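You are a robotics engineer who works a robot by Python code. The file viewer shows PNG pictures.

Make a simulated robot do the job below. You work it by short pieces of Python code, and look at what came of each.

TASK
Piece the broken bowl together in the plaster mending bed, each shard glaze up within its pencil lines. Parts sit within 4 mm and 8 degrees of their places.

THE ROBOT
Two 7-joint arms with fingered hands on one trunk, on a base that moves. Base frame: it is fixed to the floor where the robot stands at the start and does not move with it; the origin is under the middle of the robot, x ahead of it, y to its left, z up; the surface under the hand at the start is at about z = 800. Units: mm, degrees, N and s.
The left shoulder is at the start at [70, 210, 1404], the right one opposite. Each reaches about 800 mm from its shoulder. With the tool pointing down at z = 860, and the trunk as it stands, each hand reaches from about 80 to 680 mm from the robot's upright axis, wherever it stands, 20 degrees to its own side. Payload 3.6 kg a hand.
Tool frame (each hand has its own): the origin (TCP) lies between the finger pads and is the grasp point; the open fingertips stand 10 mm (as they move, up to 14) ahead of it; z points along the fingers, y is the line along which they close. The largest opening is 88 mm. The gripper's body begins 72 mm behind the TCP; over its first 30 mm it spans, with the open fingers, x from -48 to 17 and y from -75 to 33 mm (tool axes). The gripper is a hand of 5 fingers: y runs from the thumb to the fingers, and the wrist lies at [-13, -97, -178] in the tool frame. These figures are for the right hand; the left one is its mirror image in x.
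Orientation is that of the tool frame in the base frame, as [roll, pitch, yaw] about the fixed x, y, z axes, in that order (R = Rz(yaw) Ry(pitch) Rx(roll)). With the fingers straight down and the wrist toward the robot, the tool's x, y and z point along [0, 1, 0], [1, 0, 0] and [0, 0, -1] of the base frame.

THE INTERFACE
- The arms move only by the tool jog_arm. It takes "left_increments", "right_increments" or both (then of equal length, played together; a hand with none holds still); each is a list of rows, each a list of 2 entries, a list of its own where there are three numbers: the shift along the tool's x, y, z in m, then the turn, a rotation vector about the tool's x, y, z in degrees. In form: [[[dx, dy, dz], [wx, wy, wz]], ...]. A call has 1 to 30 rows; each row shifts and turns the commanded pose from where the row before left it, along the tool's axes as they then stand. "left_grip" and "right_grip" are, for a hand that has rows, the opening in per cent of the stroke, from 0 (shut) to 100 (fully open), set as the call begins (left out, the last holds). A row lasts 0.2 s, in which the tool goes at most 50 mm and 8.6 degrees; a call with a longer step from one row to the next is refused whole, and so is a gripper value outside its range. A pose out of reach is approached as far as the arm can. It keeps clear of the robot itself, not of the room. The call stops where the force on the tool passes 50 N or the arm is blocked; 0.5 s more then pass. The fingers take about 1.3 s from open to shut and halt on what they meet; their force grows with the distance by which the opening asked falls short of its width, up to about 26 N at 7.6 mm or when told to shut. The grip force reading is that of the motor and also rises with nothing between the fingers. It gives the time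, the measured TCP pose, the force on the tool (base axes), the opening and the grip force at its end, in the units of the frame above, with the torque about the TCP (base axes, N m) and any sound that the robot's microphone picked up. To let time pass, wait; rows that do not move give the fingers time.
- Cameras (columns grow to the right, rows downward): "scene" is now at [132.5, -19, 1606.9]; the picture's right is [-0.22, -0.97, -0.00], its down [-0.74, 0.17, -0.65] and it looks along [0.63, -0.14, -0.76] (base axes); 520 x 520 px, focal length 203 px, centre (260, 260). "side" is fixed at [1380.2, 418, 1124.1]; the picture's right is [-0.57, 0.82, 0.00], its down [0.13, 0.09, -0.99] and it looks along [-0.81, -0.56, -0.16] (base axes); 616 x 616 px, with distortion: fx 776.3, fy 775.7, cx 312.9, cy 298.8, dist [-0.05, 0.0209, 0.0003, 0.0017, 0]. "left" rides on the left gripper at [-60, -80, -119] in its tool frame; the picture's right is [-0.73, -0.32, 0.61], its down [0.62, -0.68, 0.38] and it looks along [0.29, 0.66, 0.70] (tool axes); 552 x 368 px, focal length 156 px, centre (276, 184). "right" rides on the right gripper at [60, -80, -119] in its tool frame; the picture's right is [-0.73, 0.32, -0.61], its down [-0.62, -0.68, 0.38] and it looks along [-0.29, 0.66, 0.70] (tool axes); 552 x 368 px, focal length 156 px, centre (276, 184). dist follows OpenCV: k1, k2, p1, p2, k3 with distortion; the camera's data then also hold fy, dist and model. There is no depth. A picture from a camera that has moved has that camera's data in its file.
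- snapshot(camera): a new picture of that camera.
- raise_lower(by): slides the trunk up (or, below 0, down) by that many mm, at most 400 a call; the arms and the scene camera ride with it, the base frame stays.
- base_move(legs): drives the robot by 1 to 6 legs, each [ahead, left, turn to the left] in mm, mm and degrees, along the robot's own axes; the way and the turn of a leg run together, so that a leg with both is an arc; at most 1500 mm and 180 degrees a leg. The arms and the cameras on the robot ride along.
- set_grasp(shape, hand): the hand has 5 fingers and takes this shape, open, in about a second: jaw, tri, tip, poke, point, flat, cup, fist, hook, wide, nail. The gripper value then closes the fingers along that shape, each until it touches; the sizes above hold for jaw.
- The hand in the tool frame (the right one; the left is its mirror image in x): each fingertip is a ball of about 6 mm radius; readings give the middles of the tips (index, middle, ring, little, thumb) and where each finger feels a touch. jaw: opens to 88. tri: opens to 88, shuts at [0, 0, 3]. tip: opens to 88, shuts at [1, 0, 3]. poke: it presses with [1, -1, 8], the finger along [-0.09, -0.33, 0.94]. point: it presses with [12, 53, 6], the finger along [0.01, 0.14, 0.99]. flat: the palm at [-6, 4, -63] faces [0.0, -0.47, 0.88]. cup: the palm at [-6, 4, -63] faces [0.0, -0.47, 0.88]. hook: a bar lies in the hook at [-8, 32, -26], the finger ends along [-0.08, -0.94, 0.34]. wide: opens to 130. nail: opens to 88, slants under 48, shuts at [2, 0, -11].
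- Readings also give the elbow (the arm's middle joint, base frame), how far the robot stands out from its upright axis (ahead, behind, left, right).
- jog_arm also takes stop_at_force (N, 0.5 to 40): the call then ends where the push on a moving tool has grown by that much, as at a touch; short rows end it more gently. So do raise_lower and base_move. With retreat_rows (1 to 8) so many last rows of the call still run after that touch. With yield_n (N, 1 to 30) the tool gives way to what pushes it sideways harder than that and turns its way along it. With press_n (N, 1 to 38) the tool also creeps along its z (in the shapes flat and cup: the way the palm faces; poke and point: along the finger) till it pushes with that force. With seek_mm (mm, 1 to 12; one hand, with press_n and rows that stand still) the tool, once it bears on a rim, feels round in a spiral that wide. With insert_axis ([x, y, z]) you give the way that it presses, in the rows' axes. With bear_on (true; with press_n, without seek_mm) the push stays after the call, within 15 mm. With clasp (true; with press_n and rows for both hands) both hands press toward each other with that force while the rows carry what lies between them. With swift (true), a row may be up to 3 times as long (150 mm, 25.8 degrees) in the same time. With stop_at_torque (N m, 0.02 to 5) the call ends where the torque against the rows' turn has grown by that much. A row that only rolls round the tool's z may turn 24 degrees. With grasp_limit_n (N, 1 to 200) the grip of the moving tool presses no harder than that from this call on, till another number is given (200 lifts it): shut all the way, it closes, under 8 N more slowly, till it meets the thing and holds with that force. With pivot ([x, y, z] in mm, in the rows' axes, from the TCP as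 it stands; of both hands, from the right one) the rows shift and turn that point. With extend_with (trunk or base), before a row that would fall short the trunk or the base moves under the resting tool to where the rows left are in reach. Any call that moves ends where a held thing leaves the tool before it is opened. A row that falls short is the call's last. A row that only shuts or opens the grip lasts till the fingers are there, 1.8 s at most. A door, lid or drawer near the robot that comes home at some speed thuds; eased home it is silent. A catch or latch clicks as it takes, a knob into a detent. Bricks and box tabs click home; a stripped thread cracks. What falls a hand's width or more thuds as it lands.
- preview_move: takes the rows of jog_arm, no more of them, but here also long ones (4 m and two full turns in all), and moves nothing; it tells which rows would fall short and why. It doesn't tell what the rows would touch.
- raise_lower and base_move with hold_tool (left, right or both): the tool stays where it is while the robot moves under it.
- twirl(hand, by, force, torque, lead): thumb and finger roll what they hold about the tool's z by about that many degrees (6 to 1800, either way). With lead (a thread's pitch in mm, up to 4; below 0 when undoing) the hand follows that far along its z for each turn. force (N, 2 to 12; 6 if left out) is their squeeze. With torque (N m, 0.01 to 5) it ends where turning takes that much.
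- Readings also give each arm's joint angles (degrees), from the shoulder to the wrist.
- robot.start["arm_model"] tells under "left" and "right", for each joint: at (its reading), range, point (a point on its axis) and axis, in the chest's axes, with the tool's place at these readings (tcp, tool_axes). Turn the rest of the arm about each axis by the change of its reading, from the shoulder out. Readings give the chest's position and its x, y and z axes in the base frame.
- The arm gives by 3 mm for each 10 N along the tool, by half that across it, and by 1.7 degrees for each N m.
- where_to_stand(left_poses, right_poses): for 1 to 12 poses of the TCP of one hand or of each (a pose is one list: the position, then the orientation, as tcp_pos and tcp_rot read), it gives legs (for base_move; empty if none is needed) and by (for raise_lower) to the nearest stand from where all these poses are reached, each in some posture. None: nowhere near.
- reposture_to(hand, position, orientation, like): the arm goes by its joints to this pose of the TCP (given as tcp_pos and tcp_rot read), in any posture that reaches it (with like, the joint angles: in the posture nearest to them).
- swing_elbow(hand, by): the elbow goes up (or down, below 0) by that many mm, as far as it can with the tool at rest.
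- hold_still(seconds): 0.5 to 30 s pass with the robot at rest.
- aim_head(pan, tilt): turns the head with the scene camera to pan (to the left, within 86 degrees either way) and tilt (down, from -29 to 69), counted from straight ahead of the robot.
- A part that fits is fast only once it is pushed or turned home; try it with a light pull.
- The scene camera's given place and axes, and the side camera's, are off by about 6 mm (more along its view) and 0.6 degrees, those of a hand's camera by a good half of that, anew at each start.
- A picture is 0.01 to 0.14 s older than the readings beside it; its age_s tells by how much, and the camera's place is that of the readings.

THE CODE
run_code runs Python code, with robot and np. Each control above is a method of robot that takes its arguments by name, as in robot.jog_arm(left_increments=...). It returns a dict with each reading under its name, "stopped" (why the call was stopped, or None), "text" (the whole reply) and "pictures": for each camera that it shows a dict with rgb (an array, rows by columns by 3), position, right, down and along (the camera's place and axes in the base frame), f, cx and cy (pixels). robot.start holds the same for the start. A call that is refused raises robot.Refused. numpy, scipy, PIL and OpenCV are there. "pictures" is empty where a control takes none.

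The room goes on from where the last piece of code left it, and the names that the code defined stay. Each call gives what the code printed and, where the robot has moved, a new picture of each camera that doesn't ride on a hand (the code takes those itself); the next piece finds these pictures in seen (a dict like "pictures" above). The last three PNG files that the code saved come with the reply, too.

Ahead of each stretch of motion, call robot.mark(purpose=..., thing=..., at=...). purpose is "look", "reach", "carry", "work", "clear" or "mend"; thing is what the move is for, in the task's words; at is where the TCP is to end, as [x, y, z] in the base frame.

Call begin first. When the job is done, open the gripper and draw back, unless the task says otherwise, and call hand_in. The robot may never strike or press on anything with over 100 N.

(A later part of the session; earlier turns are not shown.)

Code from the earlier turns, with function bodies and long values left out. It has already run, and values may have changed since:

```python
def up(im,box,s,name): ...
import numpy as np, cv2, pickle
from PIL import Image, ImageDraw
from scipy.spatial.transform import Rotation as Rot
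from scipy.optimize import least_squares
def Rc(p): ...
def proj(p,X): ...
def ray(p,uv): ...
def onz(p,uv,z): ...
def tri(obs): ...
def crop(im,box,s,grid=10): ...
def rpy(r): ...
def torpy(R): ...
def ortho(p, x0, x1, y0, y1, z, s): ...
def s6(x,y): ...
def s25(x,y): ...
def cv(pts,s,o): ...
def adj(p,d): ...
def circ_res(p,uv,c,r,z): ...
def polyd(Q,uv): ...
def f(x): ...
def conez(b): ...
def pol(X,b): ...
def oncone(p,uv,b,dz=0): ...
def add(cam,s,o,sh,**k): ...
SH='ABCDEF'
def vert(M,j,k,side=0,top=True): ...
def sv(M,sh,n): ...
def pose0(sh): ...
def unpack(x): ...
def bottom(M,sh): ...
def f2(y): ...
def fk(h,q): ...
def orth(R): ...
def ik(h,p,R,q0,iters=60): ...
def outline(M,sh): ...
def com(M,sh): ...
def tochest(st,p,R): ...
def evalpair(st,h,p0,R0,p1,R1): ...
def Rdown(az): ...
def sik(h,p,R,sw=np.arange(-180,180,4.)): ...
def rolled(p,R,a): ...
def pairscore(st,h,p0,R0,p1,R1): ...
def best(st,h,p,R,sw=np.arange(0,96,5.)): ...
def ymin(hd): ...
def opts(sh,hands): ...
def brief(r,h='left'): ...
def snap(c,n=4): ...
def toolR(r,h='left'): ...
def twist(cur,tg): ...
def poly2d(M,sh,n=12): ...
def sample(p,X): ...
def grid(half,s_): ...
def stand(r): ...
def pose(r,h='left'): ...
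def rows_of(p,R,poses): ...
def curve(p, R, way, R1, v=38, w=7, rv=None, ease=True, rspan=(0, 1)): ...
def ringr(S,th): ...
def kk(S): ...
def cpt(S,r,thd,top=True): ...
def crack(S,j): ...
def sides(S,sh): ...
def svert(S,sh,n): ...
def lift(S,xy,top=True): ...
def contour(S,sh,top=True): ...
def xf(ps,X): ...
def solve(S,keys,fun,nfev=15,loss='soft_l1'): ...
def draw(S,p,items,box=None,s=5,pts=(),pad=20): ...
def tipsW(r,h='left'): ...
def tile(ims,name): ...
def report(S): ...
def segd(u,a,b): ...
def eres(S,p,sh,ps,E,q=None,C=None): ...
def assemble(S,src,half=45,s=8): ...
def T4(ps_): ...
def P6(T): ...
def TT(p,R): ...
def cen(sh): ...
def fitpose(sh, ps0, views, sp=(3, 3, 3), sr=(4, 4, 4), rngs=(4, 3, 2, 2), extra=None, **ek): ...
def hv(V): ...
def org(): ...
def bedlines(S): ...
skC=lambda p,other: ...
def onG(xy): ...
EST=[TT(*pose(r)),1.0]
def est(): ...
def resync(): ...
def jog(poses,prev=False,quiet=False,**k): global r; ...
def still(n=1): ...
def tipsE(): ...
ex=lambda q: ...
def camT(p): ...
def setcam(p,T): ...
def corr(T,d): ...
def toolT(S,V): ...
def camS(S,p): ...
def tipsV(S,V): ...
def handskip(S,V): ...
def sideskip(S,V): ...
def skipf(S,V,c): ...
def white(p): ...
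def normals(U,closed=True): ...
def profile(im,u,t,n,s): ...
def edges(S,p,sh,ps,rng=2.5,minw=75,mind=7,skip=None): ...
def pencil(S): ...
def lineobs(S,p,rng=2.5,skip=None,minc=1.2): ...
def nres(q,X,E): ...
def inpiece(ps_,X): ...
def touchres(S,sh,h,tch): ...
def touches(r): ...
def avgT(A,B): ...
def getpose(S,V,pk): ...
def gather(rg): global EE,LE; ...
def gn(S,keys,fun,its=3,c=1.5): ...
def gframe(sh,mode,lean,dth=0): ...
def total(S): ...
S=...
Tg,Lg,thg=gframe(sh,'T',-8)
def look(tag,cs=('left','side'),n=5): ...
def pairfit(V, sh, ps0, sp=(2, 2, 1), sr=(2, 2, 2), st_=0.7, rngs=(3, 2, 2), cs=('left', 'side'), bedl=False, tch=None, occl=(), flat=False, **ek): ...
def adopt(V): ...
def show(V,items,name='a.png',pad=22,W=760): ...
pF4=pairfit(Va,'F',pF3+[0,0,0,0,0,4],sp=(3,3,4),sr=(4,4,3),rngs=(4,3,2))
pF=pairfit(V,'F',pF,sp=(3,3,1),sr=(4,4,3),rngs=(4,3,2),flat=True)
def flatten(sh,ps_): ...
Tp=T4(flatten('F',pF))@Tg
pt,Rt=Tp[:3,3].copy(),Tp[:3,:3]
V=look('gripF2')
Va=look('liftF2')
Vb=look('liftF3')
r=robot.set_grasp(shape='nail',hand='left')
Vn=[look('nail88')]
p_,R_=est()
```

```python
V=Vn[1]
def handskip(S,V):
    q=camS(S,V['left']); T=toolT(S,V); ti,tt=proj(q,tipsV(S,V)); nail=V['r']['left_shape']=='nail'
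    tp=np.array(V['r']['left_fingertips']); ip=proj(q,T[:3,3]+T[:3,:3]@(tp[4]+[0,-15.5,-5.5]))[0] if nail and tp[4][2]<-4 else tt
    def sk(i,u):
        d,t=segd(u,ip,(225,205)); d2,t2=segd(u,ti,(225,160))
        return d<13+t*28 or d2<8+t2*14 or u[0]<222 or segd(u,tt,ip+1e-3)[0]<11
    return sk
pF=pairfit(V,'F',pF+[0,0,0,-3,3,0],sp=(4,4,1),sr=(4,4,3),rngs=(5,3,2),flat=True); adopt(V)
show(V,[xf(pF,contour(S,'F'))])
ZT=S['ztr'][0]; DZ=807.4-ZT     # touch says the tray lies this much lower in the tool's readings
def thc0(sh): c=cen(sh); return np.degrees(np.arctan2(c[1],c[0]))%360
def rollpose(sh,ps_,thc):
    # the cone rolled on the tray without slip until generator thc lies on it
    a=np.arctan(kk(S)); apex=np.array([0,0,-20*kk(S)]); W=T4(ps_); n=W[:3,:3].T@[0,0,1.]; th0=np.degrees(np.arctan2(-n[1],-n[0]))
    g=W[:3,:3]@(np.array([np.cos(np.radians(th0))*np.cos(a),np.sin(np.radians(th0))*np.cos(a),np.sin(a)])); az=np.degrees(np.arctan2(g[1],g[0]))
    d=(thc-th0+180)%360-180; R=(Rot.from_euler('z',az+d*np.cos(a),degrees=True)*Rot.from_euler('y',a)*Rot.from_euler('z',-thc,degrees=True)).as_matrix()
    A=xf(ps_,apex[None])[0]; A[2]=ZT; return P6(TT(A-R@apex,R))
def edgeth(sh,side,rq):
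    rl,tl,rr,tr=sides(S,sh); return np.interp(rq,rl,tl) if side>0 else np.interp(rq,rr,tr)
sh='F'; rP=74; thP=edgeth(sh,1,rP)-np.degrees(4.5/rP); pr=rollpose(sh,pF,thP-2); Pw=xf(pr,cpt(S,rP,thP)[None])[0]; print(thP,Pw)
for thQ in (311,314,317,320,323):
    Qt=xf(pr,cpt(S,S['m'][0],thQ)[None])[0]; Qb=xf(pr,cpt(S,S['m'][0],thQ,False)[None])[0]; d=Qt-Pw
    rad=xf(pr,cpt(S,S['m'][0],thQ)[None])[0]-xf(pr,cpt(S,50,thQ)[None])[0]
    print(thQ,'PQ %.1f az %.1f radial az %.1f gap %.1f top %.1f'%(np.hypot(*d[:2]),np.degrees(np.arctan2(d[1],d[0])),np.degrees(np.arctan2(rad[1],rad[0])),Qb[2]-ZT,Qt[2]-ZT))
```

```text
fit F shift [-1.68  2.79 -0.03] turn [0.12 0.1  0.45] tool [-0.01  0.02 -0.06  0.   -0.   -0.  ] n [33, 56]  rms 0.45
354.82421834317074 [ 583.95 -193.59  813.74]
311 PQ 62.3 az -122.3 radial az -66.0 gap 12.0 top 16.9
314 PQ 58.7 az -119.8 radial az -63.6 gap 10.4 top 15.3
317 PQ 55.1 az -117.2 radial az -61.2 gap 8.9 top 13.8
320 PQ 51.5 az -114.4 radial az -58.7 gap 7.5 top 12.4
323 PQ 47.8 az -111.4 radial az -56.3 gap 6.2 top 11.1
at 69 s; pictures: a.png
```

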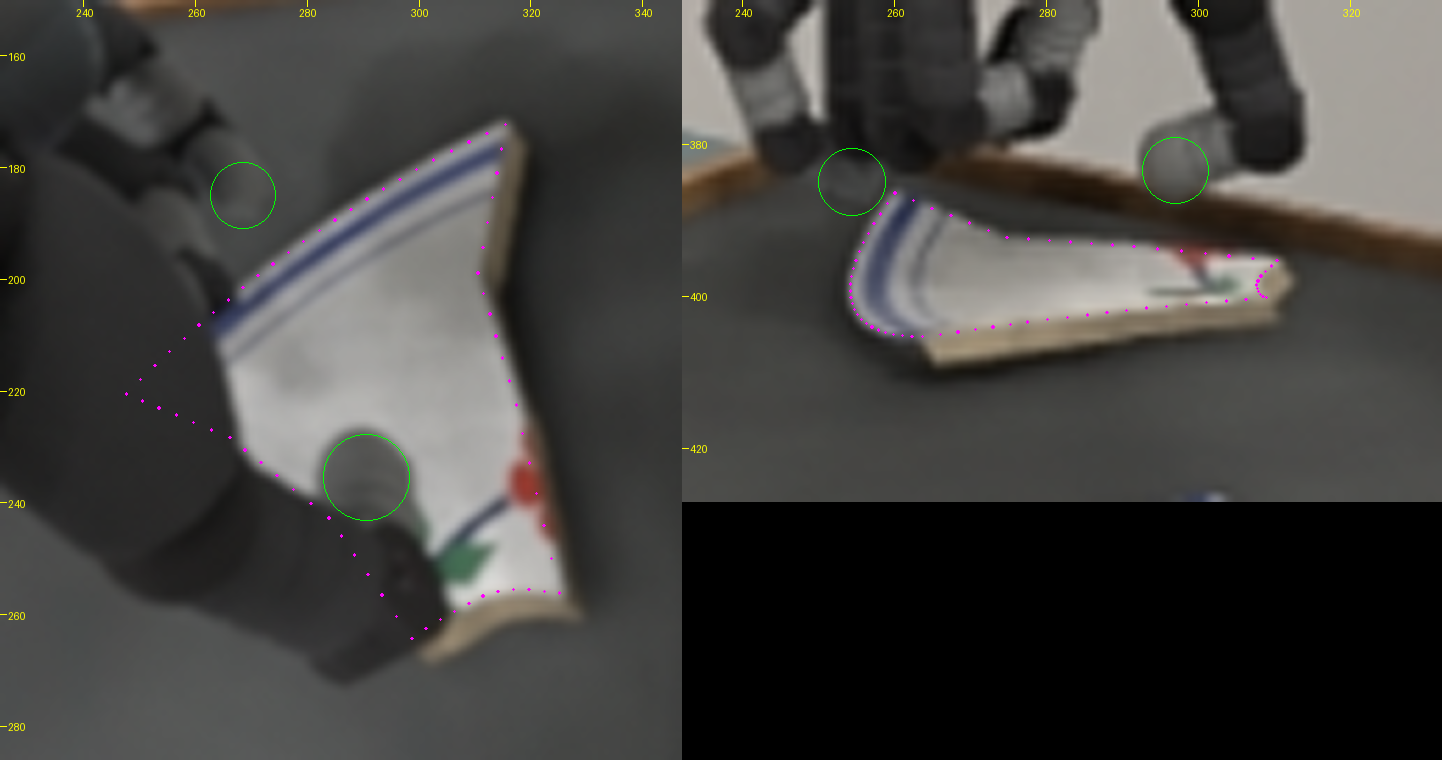

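```python
def nailtip(tp,thumb):
    # contact point of the nail's edge, from the tip's middle
    sg=np.clip(np.degrees(np.arccos(np.clip((tp[2]+(15.8 if thumb else 16.2))/(16.5 if thumb else 15),-1,1))),0,75); s_,c_=np.sin(np.radians(sg)),np.cos(np.radians(sg))
    return np.array(tp)+np.array([0,(1 if thumb else -1)*(6.5*s_-4.5*c_),6.5*c_+4.5*s_]),sg
def Rpitch(az,g,lean=0): return Rdown(az)@Rot.from_euler('x',g,degrees=True).as_matrix()@Rot.from_euler('y',lean,degrees=True).as_matrix()
print(Rpitch(0,10)[:,1])
def scoopgeo(sh,ps_,rP,thQ,side=1,inset=4.5):
    thP=edgeth(sh,side,rP)-side*np.degrees(inset/rP); pr=rollpose(sh,ps_,thP-side*2); Pw=xf(pr,cpt(S,rP,thP)[None])[0]
    Qt=xf(pr,cpt(S,S['m'][0],thQ)[None])[0]; Qb=xf(pr,cpt(S,S['m'][0],thQ,False)[None])[0]; rad=Qt-xf(pr,cpt(S,50,thQ)[None])[0]; rad[2]=0; rad/=np.linalg.norm(rad)
    I0=Qt+rad*7.5; d=I0-Pw; az=np.degrees(np.arctan2(d[1],d[0]))
    print('thP %.1f D %.1f az %.1f off-radial %.1f gap %.1f'%(thP,np.hypot(*d[:2]),az,(np.degrees(np.arctan2(rad[1],rad[0]))-az+180)%360-180,Qb[2]-ZT))
    return dict(pr=pr,P=Pw,az=az,D=np.hypot(*d[:2]),rad=rad,Qb=Qb,thP=thP)
G_=scoopgeo('F',pF,62,311.5)
def pinpose(G_,tps,idx_h=1.2,az=None,lean=0):
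    ni,_=nailtip(tps[0],False); nt,_=nailtip(tps[4],True); Pw=G_['P']+[0,0,DZ]
    g=least_squares(lambda g:[(Rpitch(G_['az'] if az is None else az,g[0],lean)@(ni-nt))[2]-(ZT+DZ+idx_h-Pw[2])],[4.]).x[0]
    R=Rpitch(G_['az'] if az is None else az,g,lean); return Pw-R@nt,R,g
tp0=[[0,34.5,-4.5],0,0,0,[0,-36,-4.]]
pt,Rt,g=pinpose(G_,tp0); print(pt,g,best(stand(r),'left',pt,Rt))
p_,R_=est(); hp=pt+[0,0,16]
pl=curve(p_,R_,[hp],Rt,v=20); print(len(pl),jog(pl,True))
```

```text
[ 0.98  0.   -0.17]
thP 351.5 D 65.2 az -103.8 off-radial 38.0 gap 10.0
[ 561.44 -223.71  814.01] 3.4338038184543134 (np.float64(42.71167979565435), array([  31.5 ,   50.7 ,  -67.41,   64.85,   24.01,  -38.29,   80.6 ,   95.  ,  189.46,  431.06, -177.62]))
10 every row is in reach
left fingertips at the last pose, as now bent (base frame): [[554.0, -253.0, 839.0], [568.0, -224.0, 870.0], [582.0, -225.0, 878.0], [592.0, -227.0, 883.0], [568.0, -195.0, 843.0]]
at 69 s; pictures: scene, side
```

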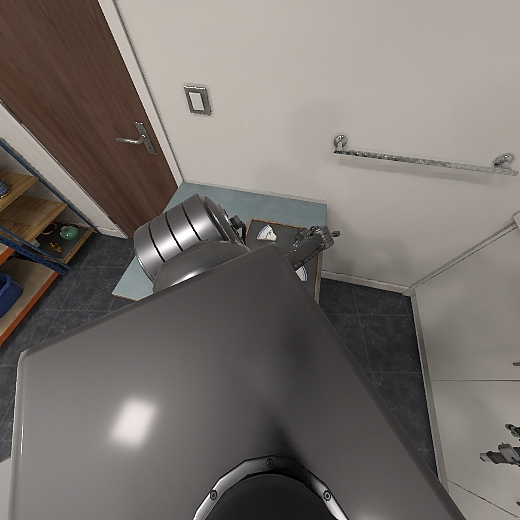

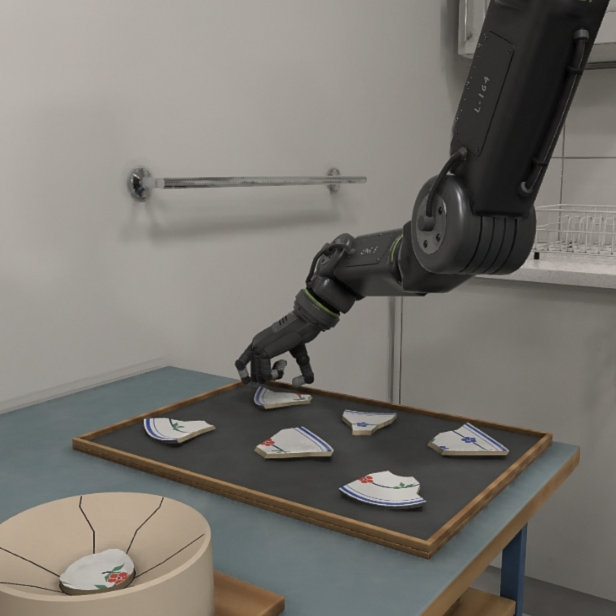

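```python
robot.mark(purpose='reach',thing='wall shard',at=hp.tolist())
jog(pl,left_grip=65)
V=look('hoverF_s')
pF=pairfit(V,'F',pF,sp=(.4,.4,.3),sr=(.5,.5,.5),flat=True); adopt(V)
print([nailtip(r['left_fingertips'][i],i==4) for i in (0,4)])
show(V,[xf(pF,contour(S,'F'))])
```

```text
t 71.6 stop None pos [561.4, -224.2, 829.7] rot [-176.5, -0.1, -13.5] F [0.4, 0.2, -0.4] T [0.02, -0.01, 0.01] w 56.7 ff 0.0
  q [8.7, 25.6, -0.2, 69.5, 7.0, -51.0, 34.8] tips [0.0, 34.3, -6.3] [-0.3, -34.7, -5.8] base [651.0, 432.9, -139.0] chest [645.7, 430.6, 1358.6] {}
  err [-0.04 -0.49 -0.31] [ 0.04 -0.11  0.26] rows 10 meanF None
fit F shift [ 0.   -0.05  0.02] turn [-0.06  0.05 -0.32] tool [ 0.29 -0.32 -0.14 -0.   -0.    0.02] n [41, 57]  rms 0.48
[(array([ 0.  , 32.39,  1.37]), np.float64(48.70012720829414)), (array([ -0.3 , -32.26,   1.72]), np.float64(52.69479903421493))]
at 72 s; pictures: scene, side, a.png
```

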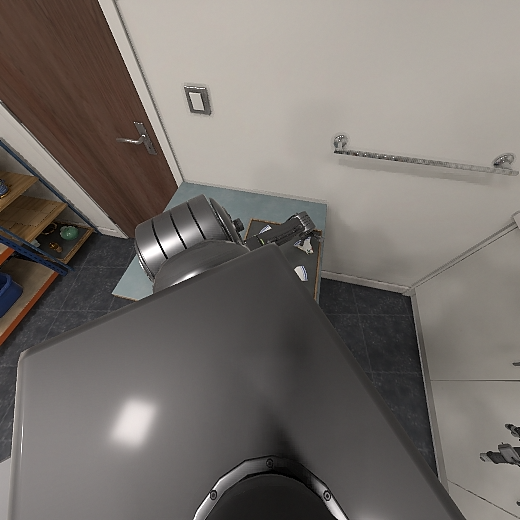

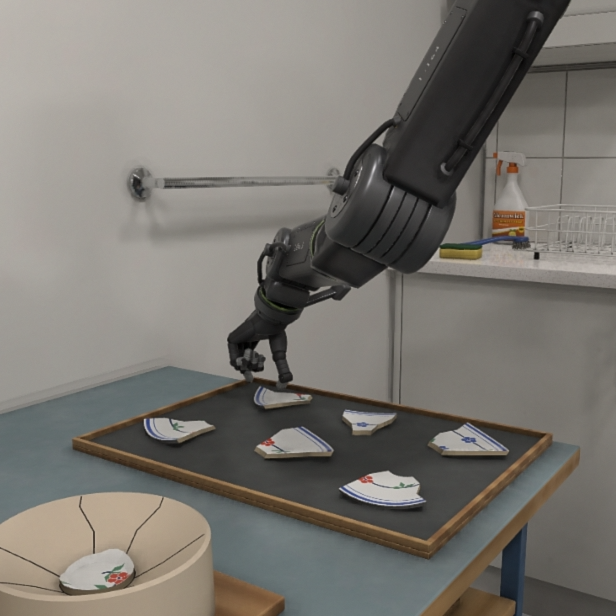

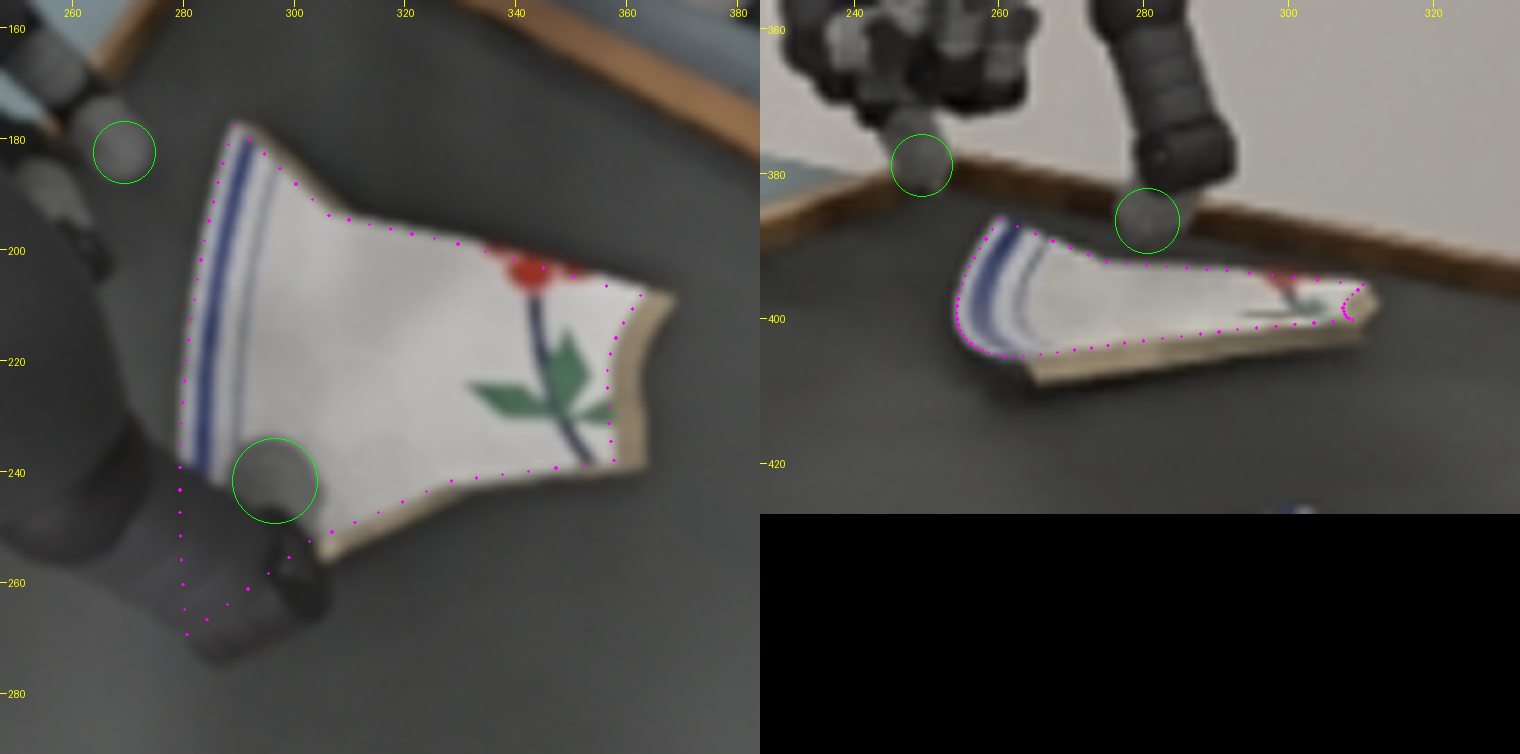

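```python
G_=scoopgeo('F',pF,62,311.5,inset=5)
pt,Rt,g=pinpose(G_,r['left_fingertips'],idx_h=1.8); print(pt,g)
robot.mark(purpose='work',thing='wall shard',at=pt.tolist())
pl=curve(*est(),[pt+[0,0,5]],Rt,v=6,ease=False)+[(pt+[0,0,z],Rt) for z in (3,1.5,0,-1,-2,-3)]
jog(pl,stop_at_force=4.5)
V=look('pinF')
pR=pairfit(V,'F',G_['pr'],sp=(2,2,1.5),sr=(3,3,3),rngs=(4,3,2)); adopt(V)
def rel(sh,ps_,V):
    X=inpiece(ps_,tipsV(S,V)-[0,0,DZ]); rr=np.hypot(X[:,0],X[:,1]); th=np.degrees(np.arctan2(X[:,1],X[:,0]))%360; a=np.arctan(kk(S))
    h=(X[:,2]-(rr-20)*kk(S))*np.cos(a); dep=(S['m'][0]-rr)*np.cos(a)+((S['m'][0]-20)*kk(S)-X[:,2])*np.sin(a); n=T4(ps_)[:3,:3].T@[0,0,1.]
    print('index: th %.1f depth %.1f height %.1f | thumb: th %.1f depth %.1f height %.1f | low line %.1f tilt %.1f'%(th[0],dep[0],h[0],th[1],dep[1],h[1],np.degrees(np.arctan2(-n[1],-n[0]))%360,np.degrees(np.arccos(n[2]))),'tips over tray',tipsV(S,V)[:,2]-ZT-DZ)
rel('F',pR,V)
show(V,[xf(pR,contour(S,'F'))])
```

```text
thP 351.0 D 64.8 az -104.0 off-radial 37.8 gap 9.7
[ 562.04 -221.86  812.3 ] 3.059589082048226
t 73.8 stop None pos [561.2, -220.7, 811.8] rot [-177.0, 0.1, -13.9] F [0.6, -0.3, 2.6] T [0.1, -0.01, -0.02] w 57.0 ff 0.0
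  q [9.2, 24.5, -0.7, 65.5, 5.8, -46.8, 35.1] tips [0.0, 34.3, -6.3] [-0.2, -35.7, -5.9] base [651.0, 432.9, -139.0] chest [645.9, 431.2, 1358.6] {'left_touch': [None, None, None, None, [3.9, -34.1, 1.3]]}
  err [-0.84  1.16  2.5 ] [-0.03  0.11  0.05] rows 9 meanF None
fit F shift [-0.17  0.11  0.5 ] turn [-1.15  1.27  0.02] tool [ 0.2  -0.03 -0.88 -0.   -0.   -0.  ] n [30, 38]  rms 0.59
index: th 312.1 depth -10.3 height -3.7 | thumb: th 354.0 depth 31.7 height 11.8 | low line 352.2 tilt 32.1 tips over tray [ 8.46 11.8 ]
at 74 s; pictures: scene, side, a.png
```

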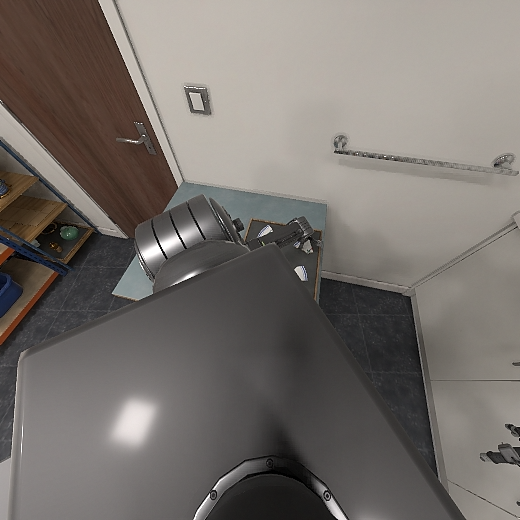

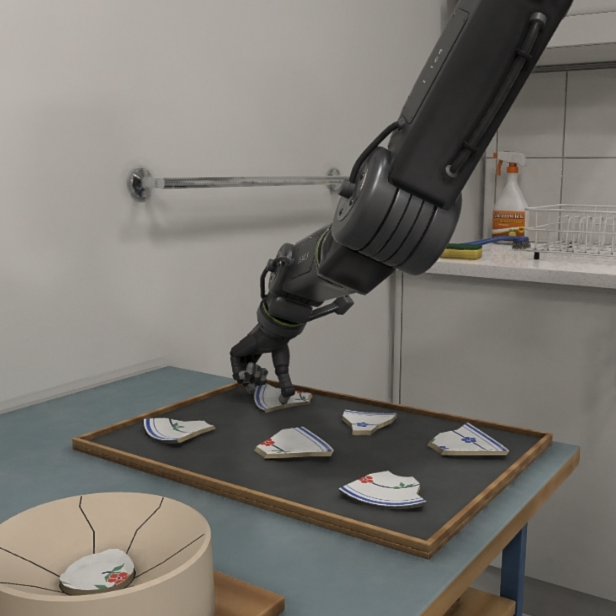

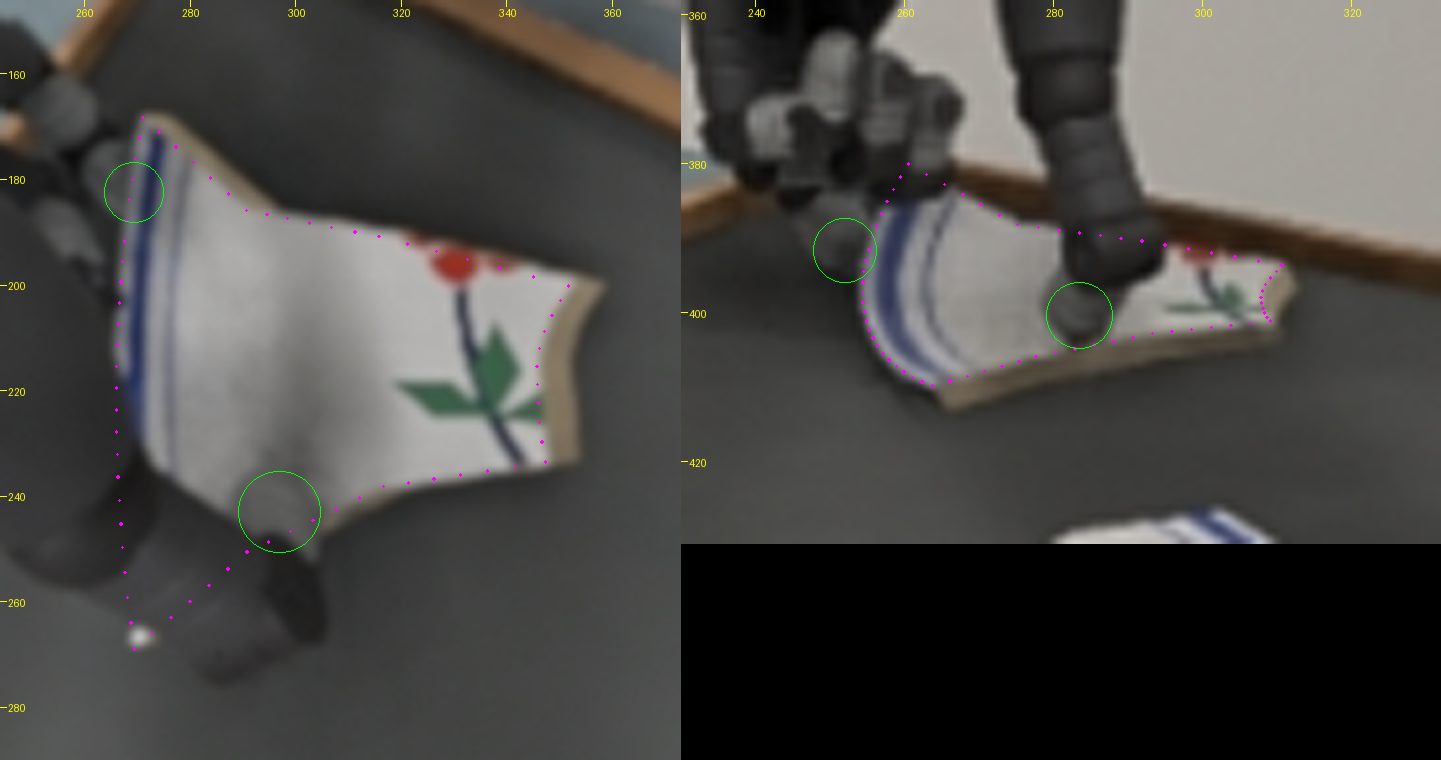

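```python
def tstep(dx,dy,dz): p_,R_=est(); return (p_+R_@np.array([dx,dy,dz]),R_)
robot.mark(purpose='work',thing='wall shard',at=tstep(0,-8.2,7.2)[0].tolist())
jog([tstep(0,-4.5,4.0)],left_grip=60)
V=look('scoop1')
pR=pairfit(V,'F',pR,sp=(2,2,1.5),sr=(3,3,3),rngs=(4,3,2)); adopt(V); rel('F',pR,V)
show(V,[xf(pR,contour(S,'F'))])
```

```text
t 74.6 stop None pos [561.7, -213.8, 810.1] rot [-176.7, 0.0, -13.9] F [0.6, 3.2, 7.7] T [0.31, -0.14, 0.02] w 36.9 ff 6.9
  q [8.7, 24.3, -0.7, 65.9, 5.7, -47.1, 35.2] tips [-1.1, 22.2, -7.5] [0.4, -28.5, -7.8] base [651.0, 433.0, -139.0] chest [647.6, 433.5, 1359.1] {'left_touch': [[0.2, 25.7, -14.2], None, None, None, [4.4, -24.5, -0.4]]}
  err [-0.07  2.48  2.45] [ 0.2  -0.16 -0.02] rows 1 meanF None
fit F shift [0.17 0.32 2.89] turn [-5.56  2.36 -0.13] tool [ 0.44 -0.85 -0.48  0.   -0.    0.  ] n [26, 34]  rms 0.73
index: th 319.0 depth 4.3 height -4.3 | thumb: th 351.8 depth 31.0 height 11.6 | low line 3.6 tilt 31.7 tips over tray [ 9.   12.21]
at 75 s; pictures: scene, side, a.png
```

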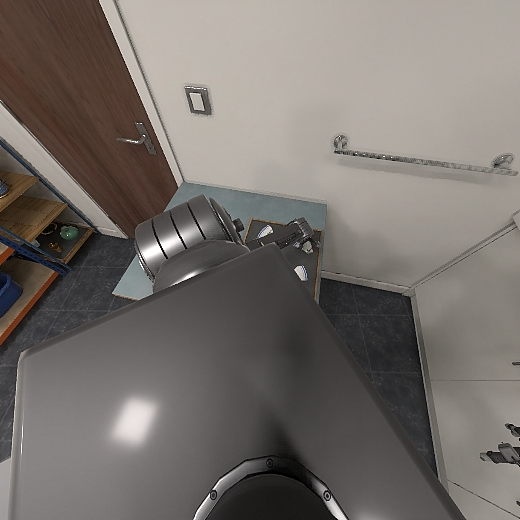

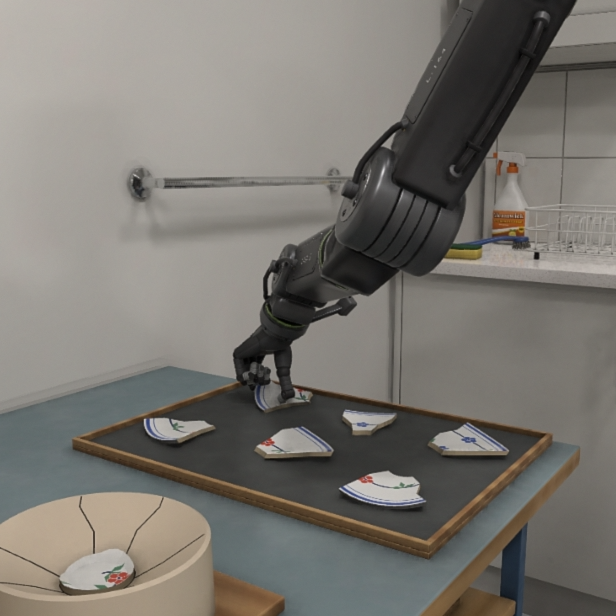

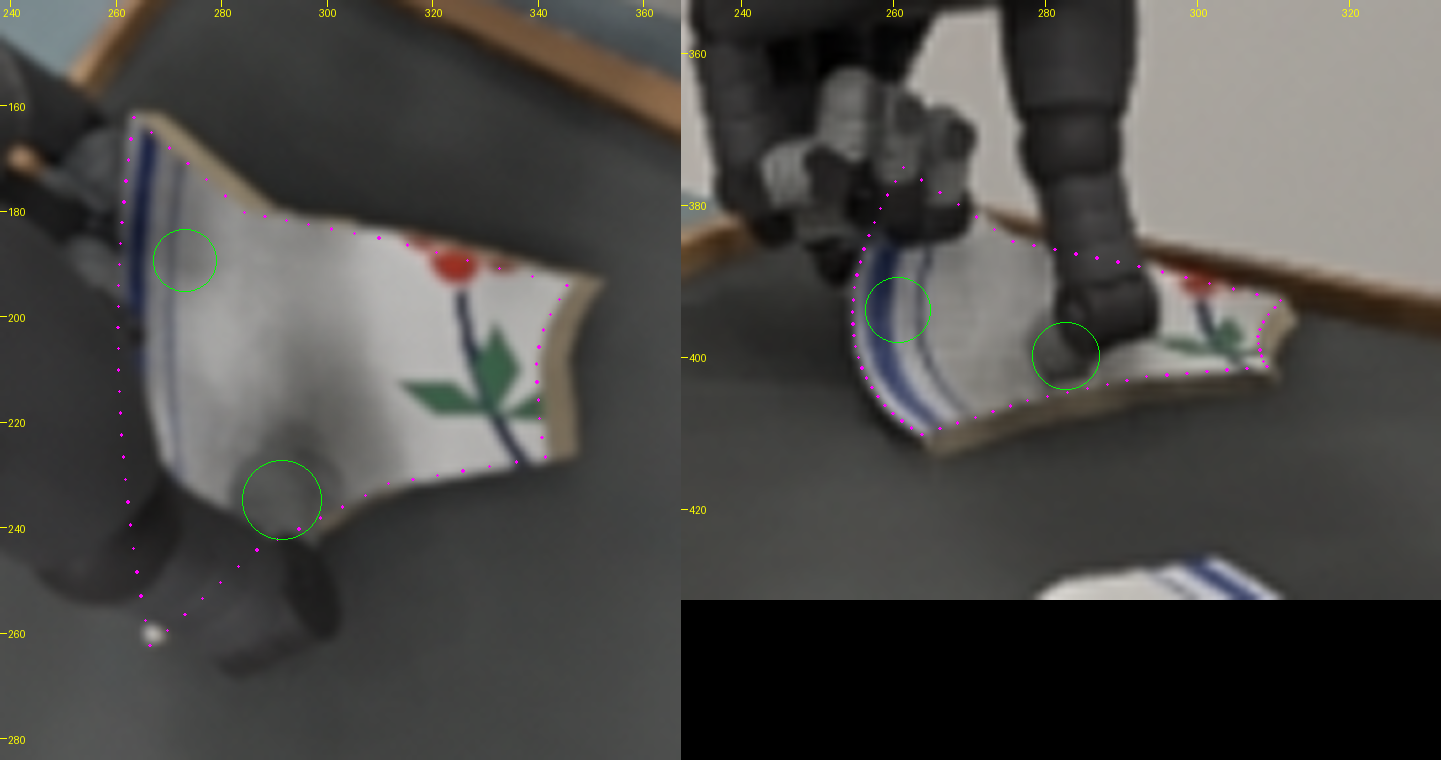

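```python
def rimgrip(th,dep,off):
    a=np.arctan(kk(S)); u=np.array([np.cos(np.radians(th)),np.sin(np.radians(th)),0]); z=np.array([0,0,1.]); t=np.cross(z,u)
    sd_=u*np.cos(a)+z*np.sin(a); n=-u*np.sin(a)+z*np.cos(a); c=cpt(S,S['m'][0],th,False)-sd_*dep+n*2.4
    zv=-sd_*np.cos(np.radians(off))+t*np.sin(np.radians(off)); R=np.c_[np.cross(-n,zv),-n,zv]
    return TT(c-R@[0,0,-11.],R)
SW=np.arange(0,111,5.)
STS=[(x0,ymin(hd)-3,hd,zc) for x0 in range(650,1201,75) for hd in (-160,-140,-120,-100,-80) for zc in (1300,1360,1404)]
for sh in SH:
    o=[]
    for off in (0,20,45,70):
        W=TT(org(),np.eye(3))@rimgrip(thc0(sh)-9,7,off); m=np.array([best(s,'left',W[:3,3],W[:3,:3],SW)[0] for s in STS]); i=m.argmax()
        o.append('off %d: here %d, best %d %s'%(off,best((648,431,-139,1359),'left',W[:3,3],W[:3,:3],SW)[0],m[i],np.round(STS[i]).astype(int).tolist()))
    print(sh,' | '.join(o))
```

```text
A off 0: here 11, best 19 [650, 401, -80, 1404] | off 20: here 4, best 30 [650, 401, -80, 1404] | off 45: here 2, best 46 [650, 401, -80, 1404] | off 70: here 6, best 53 [650, 401, -80, 1404]
B off 0: here 7, best 23 [1175, 417, -160, 1404] | off 20: here 10, best 15 [650, 433, -140, 1404] | off 45: here 9, best 20 [650, 417, -160, 1404] | off 70: here 14, best 21 [650, 417, -160, 1404]
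C off 0: here 1, best 39 [725, 401, -80, 1404] | off 20: here 6, best 43 [650, 401, -80, 1404] | off 45: here 5, best 47 [875, 401, -80, 1404] | off 70: here -53, best 50 [1025, 401, -100, 1404]
D off 0: here 10, best 47 [875, 401, -80, 1404] | off 20: here -57, best 46 [1025, 401, -100, 1404] | off 45: here -92, best 42 [1175, 428, -120, 1404] | off 70: here -116, best 19 [1175, 433, -140, 1360]
E off 0: here 9, best 16 [650, 433, -140, 1404] | off 20: here 10, best 19 [650, 401, -80, 1404] | off 45: here 17, best 23 [650, 428, -120, 1404] | off 70: here 11, best 39 [650, 401, -100, 1404]
F off 0: here -86, best 42 [1100, 428, -120, 1404] | off 20: here -84, best 27 [1175, 433, -140, 1404] | off 45: here -75, best 8 [1175, 417, -160, 1404] | off 70: here -61, best 0 [725, 417, -160, 1360]
at 75 s; pictures: none, as the robot has not moved
```

```python
pM,RM=est(); ic=pM+RM@np.array(r['left_fingertips'][0])          # index middle, as it stands
EST[0]=TT(pM-np.array([.4,1.8,2.8]),RM)                            # the commanded pose lies this far from the loaded one
az0=np.degrees(np.arctan2(RM[1,1],RM[0,1])); inw=-Rdown(az0)[:,1]
pl=[]
for g,up_,fw,tp in ((5,.5,1,[0,22.5,-7.5]),(9,1.5,2,[0,23,-8.5]),(13,3,2.5,[0,23.7,-10]),(16,4,2.5,[0,23.7,-10.3])):
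    R=Rpitch(az0,g); pl.append((ic+[0,0,up_]+inw*fw-R@tp,R))
print(jog(pl,True))
robot.mark(purpose='work',thing='wall shard',at=pl[-1][0].tolist())
jog(pl,left_grip=44,grasp_limit_n=7)
V=look('scoop2')
pR2=pairfit(V,'F',pR,sp=(3,3,3),sr=(5,5,5),rngs=(5,4,3,2)); adopt(V); rel('F',pR2,V)
show(V,[xf(pR2,contour(S,'F'))])
```

```text
every row is in reach
left fingertips at the last pose, as now bent (base frame): [[557.0, -231.0, 817.0], [568.0, -219.0, 859.0], [582.0, -221.0, 866.0], [591.0, -224.0, 871.0], [571.0, -185.0, 831.0]]
t 76.0 stop None pos [565.2, -209.6, 816.6] rot [-164.4, 0.1, -13.7] F [-0.1, -0.2, -1.5] T [0.01, 0.02, -0.01] w 39.6 ff 0.0
  q [14.5, 26.3, -1.5, 61.5, 16.5, -58.8, 27.6] tips [-1.2, 24.6, -11.4] [-0.1, -26.0, -10.8] base [651.0, 432.9, -139.0] chest [646.8, 430.5, 1358.1] {'left_touch': [[0.2, 22.9, -14.1], [4.3, 24.5, -20.0], None, None, None]}
  err [ 3.14 -0.17 -0.44] [-0.36  0.19  0.12] rows 4 meanF None
fit F shift [1.09 1.47 0.92] turn [-1.37  0.58  0.84] tool [ 0.14 -0.26 -0.18  0.   -0.   -0.01] n [29, 39]  rms 0.48
index: th 318.5 depth 4.0 height -2.4 | thumb: th 348.1 depth 29.9 height 24.4 | low line 6.4 tilt 31.7 tips over tray [12.77 25.86]
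at 76 s; pictures: scene, side, a.png
```

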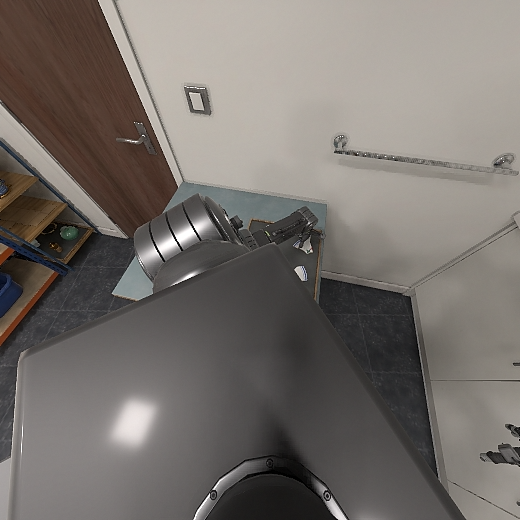

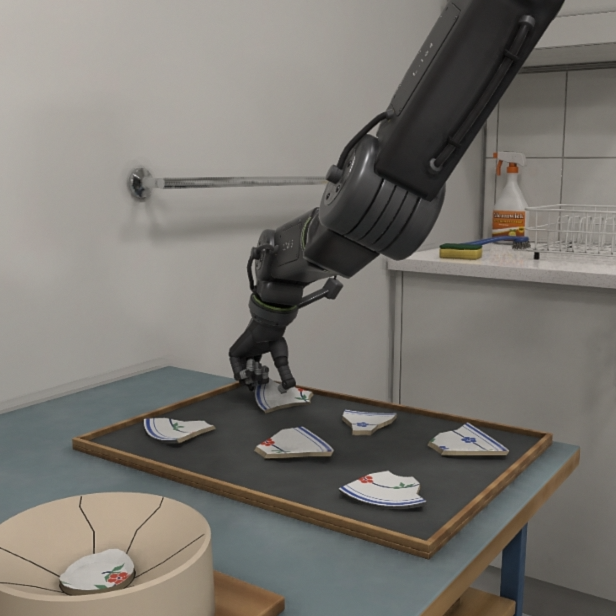

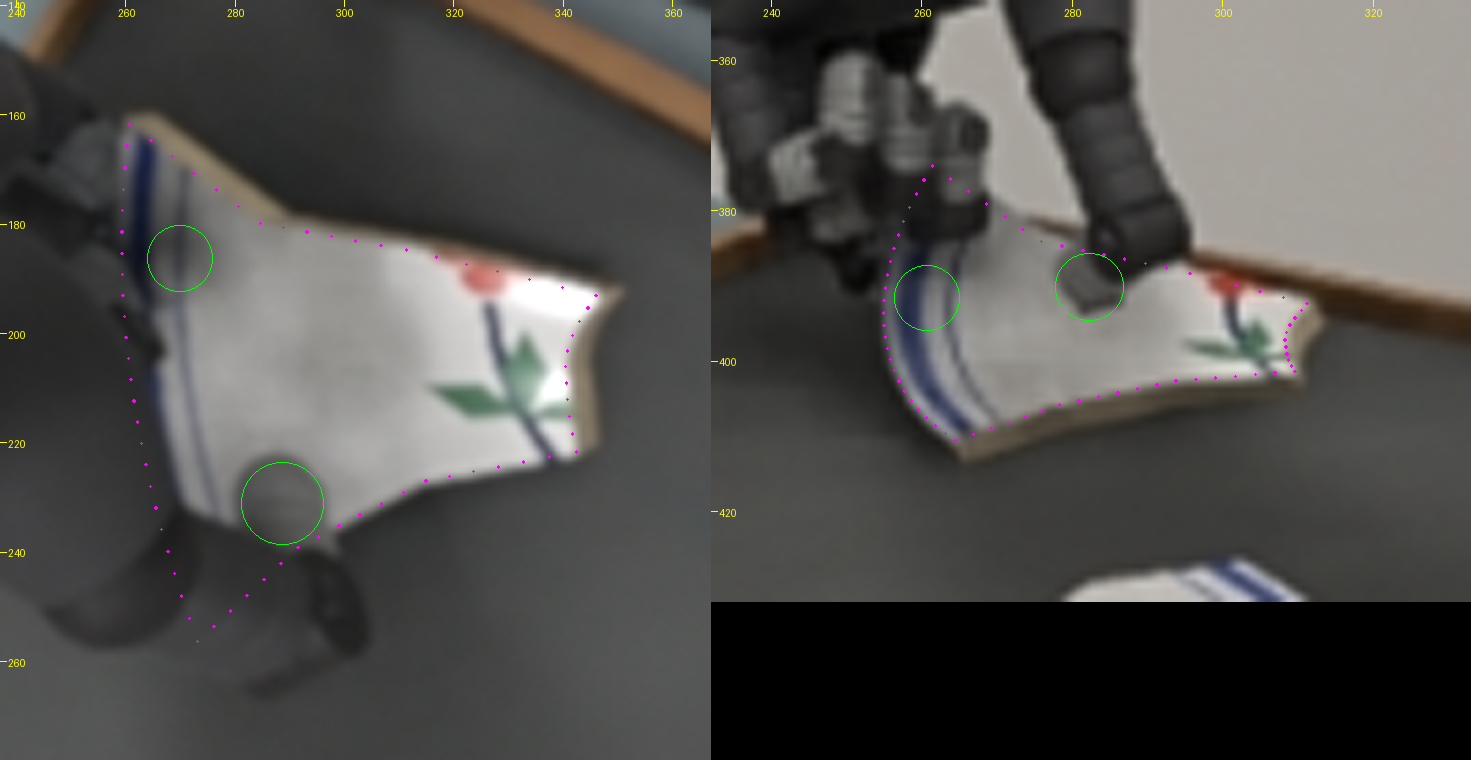

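```python
pR=pR2
def hinge(sh,ps_,deg,side=1):
    a=xf(ps_,svert(S,sh,'Lib' if side>0 else 'Rib')[None])[0]; b=xf(ps_,svert(S,sh,'Lrb' if side>0 else 'Rrb')[None])[0]; ax=(b-a)/np.linalg.norm(b-a)
    R=Rot.from_rotvec(-side*ax*np.radians(deg)).as_matrix(); return P6(TT(a-R@a,R)@T4(ps_))
def platef(sh,ps_,th):
    a=np.arctan(kk(S)); u=np.array([np.cos(np.radians(th)),np.sin(np.radians(th)),0]); z=np.array([0,0,1.]); R=T4(ps_)[:3,:3]
    return R@(u*np.cos(a)+z*np.sin(a)),R@np.cross(z,u),R@(-u*np.sin(a)+z*np.cos(a))
def align(sh,ps_,th,R):
    s_,t_,n_=platef(sh,ps_,th); y_=R[:,1]; ax=np.cross(y_,-n_); ang=np.arctan2(np.linalg.norm(ax),-y_@n_); z2=Rot.from_rotvec(ax/np.linalg.norm(ax)*ang).apply(R[:,2])
    return np.degrees(ang),np.degrees(np.arctan2(z2@t_,-z2@s_))
tpi=np.array([-.5,24.3,-10.8]); ic=est()[0]+est()[1]@tpi; il=inpiece(pR,ic)[0]
for dl,g,ln,az in ((15,27,-34,-104),(15,32,-30,-100),(18,32,-36,-104),(15,35,-40,-108)):
    p2=hinge('F',pR,dl); R=Rpitch(az,g,ln); c=xf(p2,il[None])[0]
    print(dl,g,ln,az,'index',c,'misalign, off',np.round(align('F',p2,319,R),1),'reach',best(stand(r),'left',c-R@[0,7.5,-11],R,SW),best(stand(r),'left',c-R@tpi,R,SW)[0])
```

```text
15 27 -34 -104 index [ 559.32 -230.45  834.57] misalign, off [28.1 15.4] reach (np.float64(19.40221007034112), array([  22.13,   24.34,   23.13,   41.4 ,   43.06,  -60.93,    5.95,   15.  ,  195.9 ,  348.16, -243.92])) 29.662578179489685
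15 32 -30 -100 index [ 559.32 -230.45  834.57] misalign, off [25.5 16.1] reach (np.float64(16.783555091226802), array([  25.17,   24.98,   20.77,   38.78,   38.02,  -63.57,   12.63,   15.  ,  208.62,  350.21, -235.59])) 27.94863823989325
18 32 -36 -104 index [ 559.82 -229.12  837.37] misalign, off [21.3 12.8] reach (np.float64(12.969294060484394), array([  28.2 ,   22.35,   35.35,   34.97,   31.92,  -66.41,    2.79,    0.  ,  219.45,  343.65, -232.59])) 25.22574287895889
15 35 -40 -108 index [ 559.32 -230.45  834.57] misalign, off [19.4 11.3] reach (np.float64(-55.18437581391754), None) 12.758929446972623
at 76 s; pictures: none, as the robot has not moved
```

```python
R0=est()[1]; R1=Rpitch(-104,32,-36); rv=Rot.from_matrix(R1@R0.T).as_rotvec(); pl=[]
for t in np.linspace(0,1,8)[1:]:
    R=Rot.from_rotvec(rv*t).as_matrix()@R0; c=xf(hinge('F',pR,18*t**1.3),il[None])[0]; pl.append((c-R@tpi,R))
print(jog(pl,True))
robot.mark(purpose='work',thing='wall shard',at=pl[-1][0].tolist())
jog(pl)
V=look('scoop3')
pR2=pairfit(V,'F',hinge('F',pR,18),sp=(3,3,3),sr=(5,5,5),rngs=(5,4,3,2)); adopt(V); rel('F',pR2,V)
show(V,[xf(pR2,contour(S,'F'))])
```

```text
every row is in reach
left fingertips at the last pose, as now bent (base frame): [[559.0, -229.0, 838.0], [584.0, -221.0, 868.0], [600.0, -221.0, 867.0], [612.0, -223.0, 867.0], [570.0, -187.0, 864.0]]
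t 77.9 stop None pos [558.7, -203.2, 841.7] rot [-142.1, 30.0, 6.6] F [0.0, -0.3, -1.2] T [-0.01, -0.02, 0.02] w 40.2 ff 0.1
  q [18.2, 27.8, 15.9, 47.0, 51.2, -65.2, 13.7] tips [-1.0, 25.7, -10.5] [-0.1, -26.0, -10.8] base [651.0, 432.9, -139.0] chest [647.1, 430.3, 1358.1] {}
  err [-1.5  -0.15 -0.89] [ 0.18  0.12 -0.57] rows 7 meanF None
fit F shift [ 1.64  1.7  -0.94] turn [ 1.17 -0.52  1.  ] tool [-1.02  0.84  0.1   0.    0.01  0.  ] n [28, 47]  rms 0.52
index: th 316.0 depth 4.8 height -5.2 | thumb: th 321.5 depth 22.4 height 43.0 | low line 36.0 tilt 35.7 tips over tray [28.92 56.13]
at 78 s; pictures: scene, side, a.png
```

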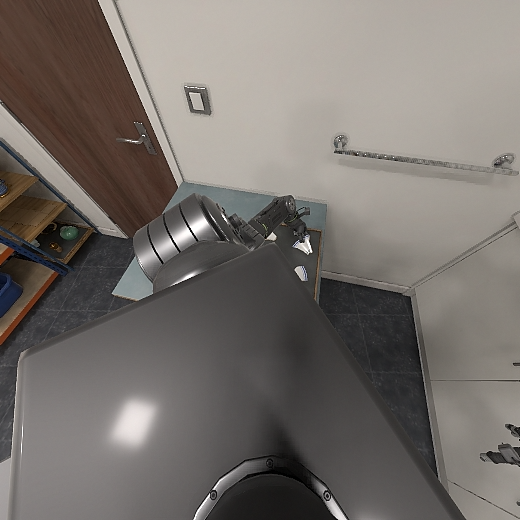

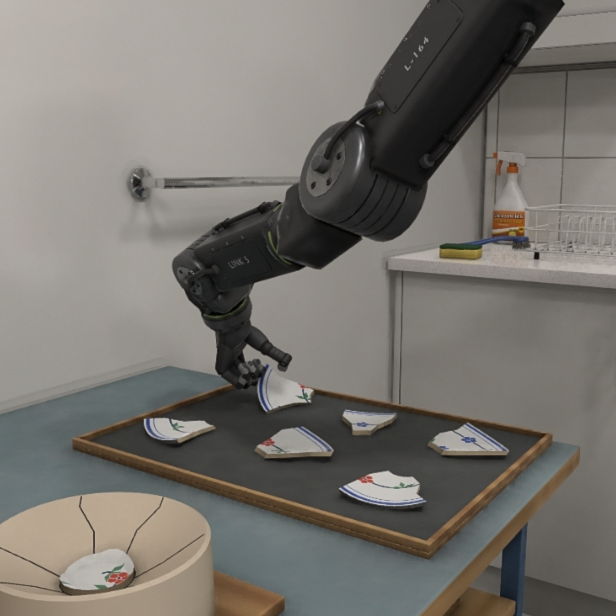

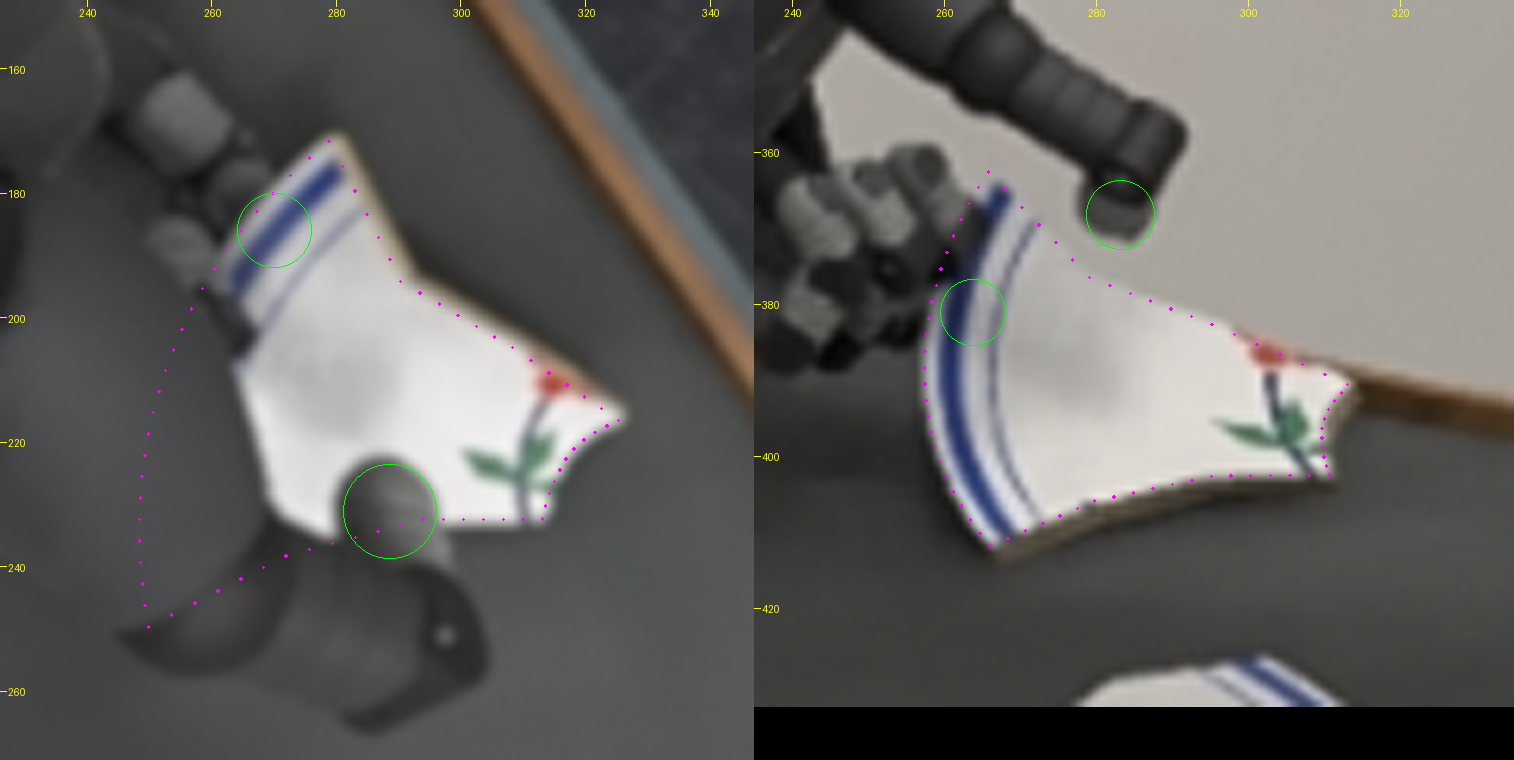

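```python
import inspect
V=look('F lean')
Image.fromarray(np.clip(V['side']['rgb'],0,255).astype(np.uint8)).resize((1232,1232),Image.BICUBIC).save('a.png')
Image.fromarray(np.clip(V['left']['rgb'],0,255).astype(np.uint8)).resize((1104,736),Image.BICUBIC).save('b.png')
show(V,[xf(pR2,contour(S,'F'))],name='c.png') if 'name' in inspect.signature(show).parameters else None
rel('F',pR2,V)
```

```text
index: th 315.9 depth 4.7 height -5.3 | thumb: th 321.5 depth 22.3 height 42.9 | low line 36.0 tilt 35.7 tips over tray [28.83 56.05]
at 78 s; pictures: a.png, b.png, c.png
```

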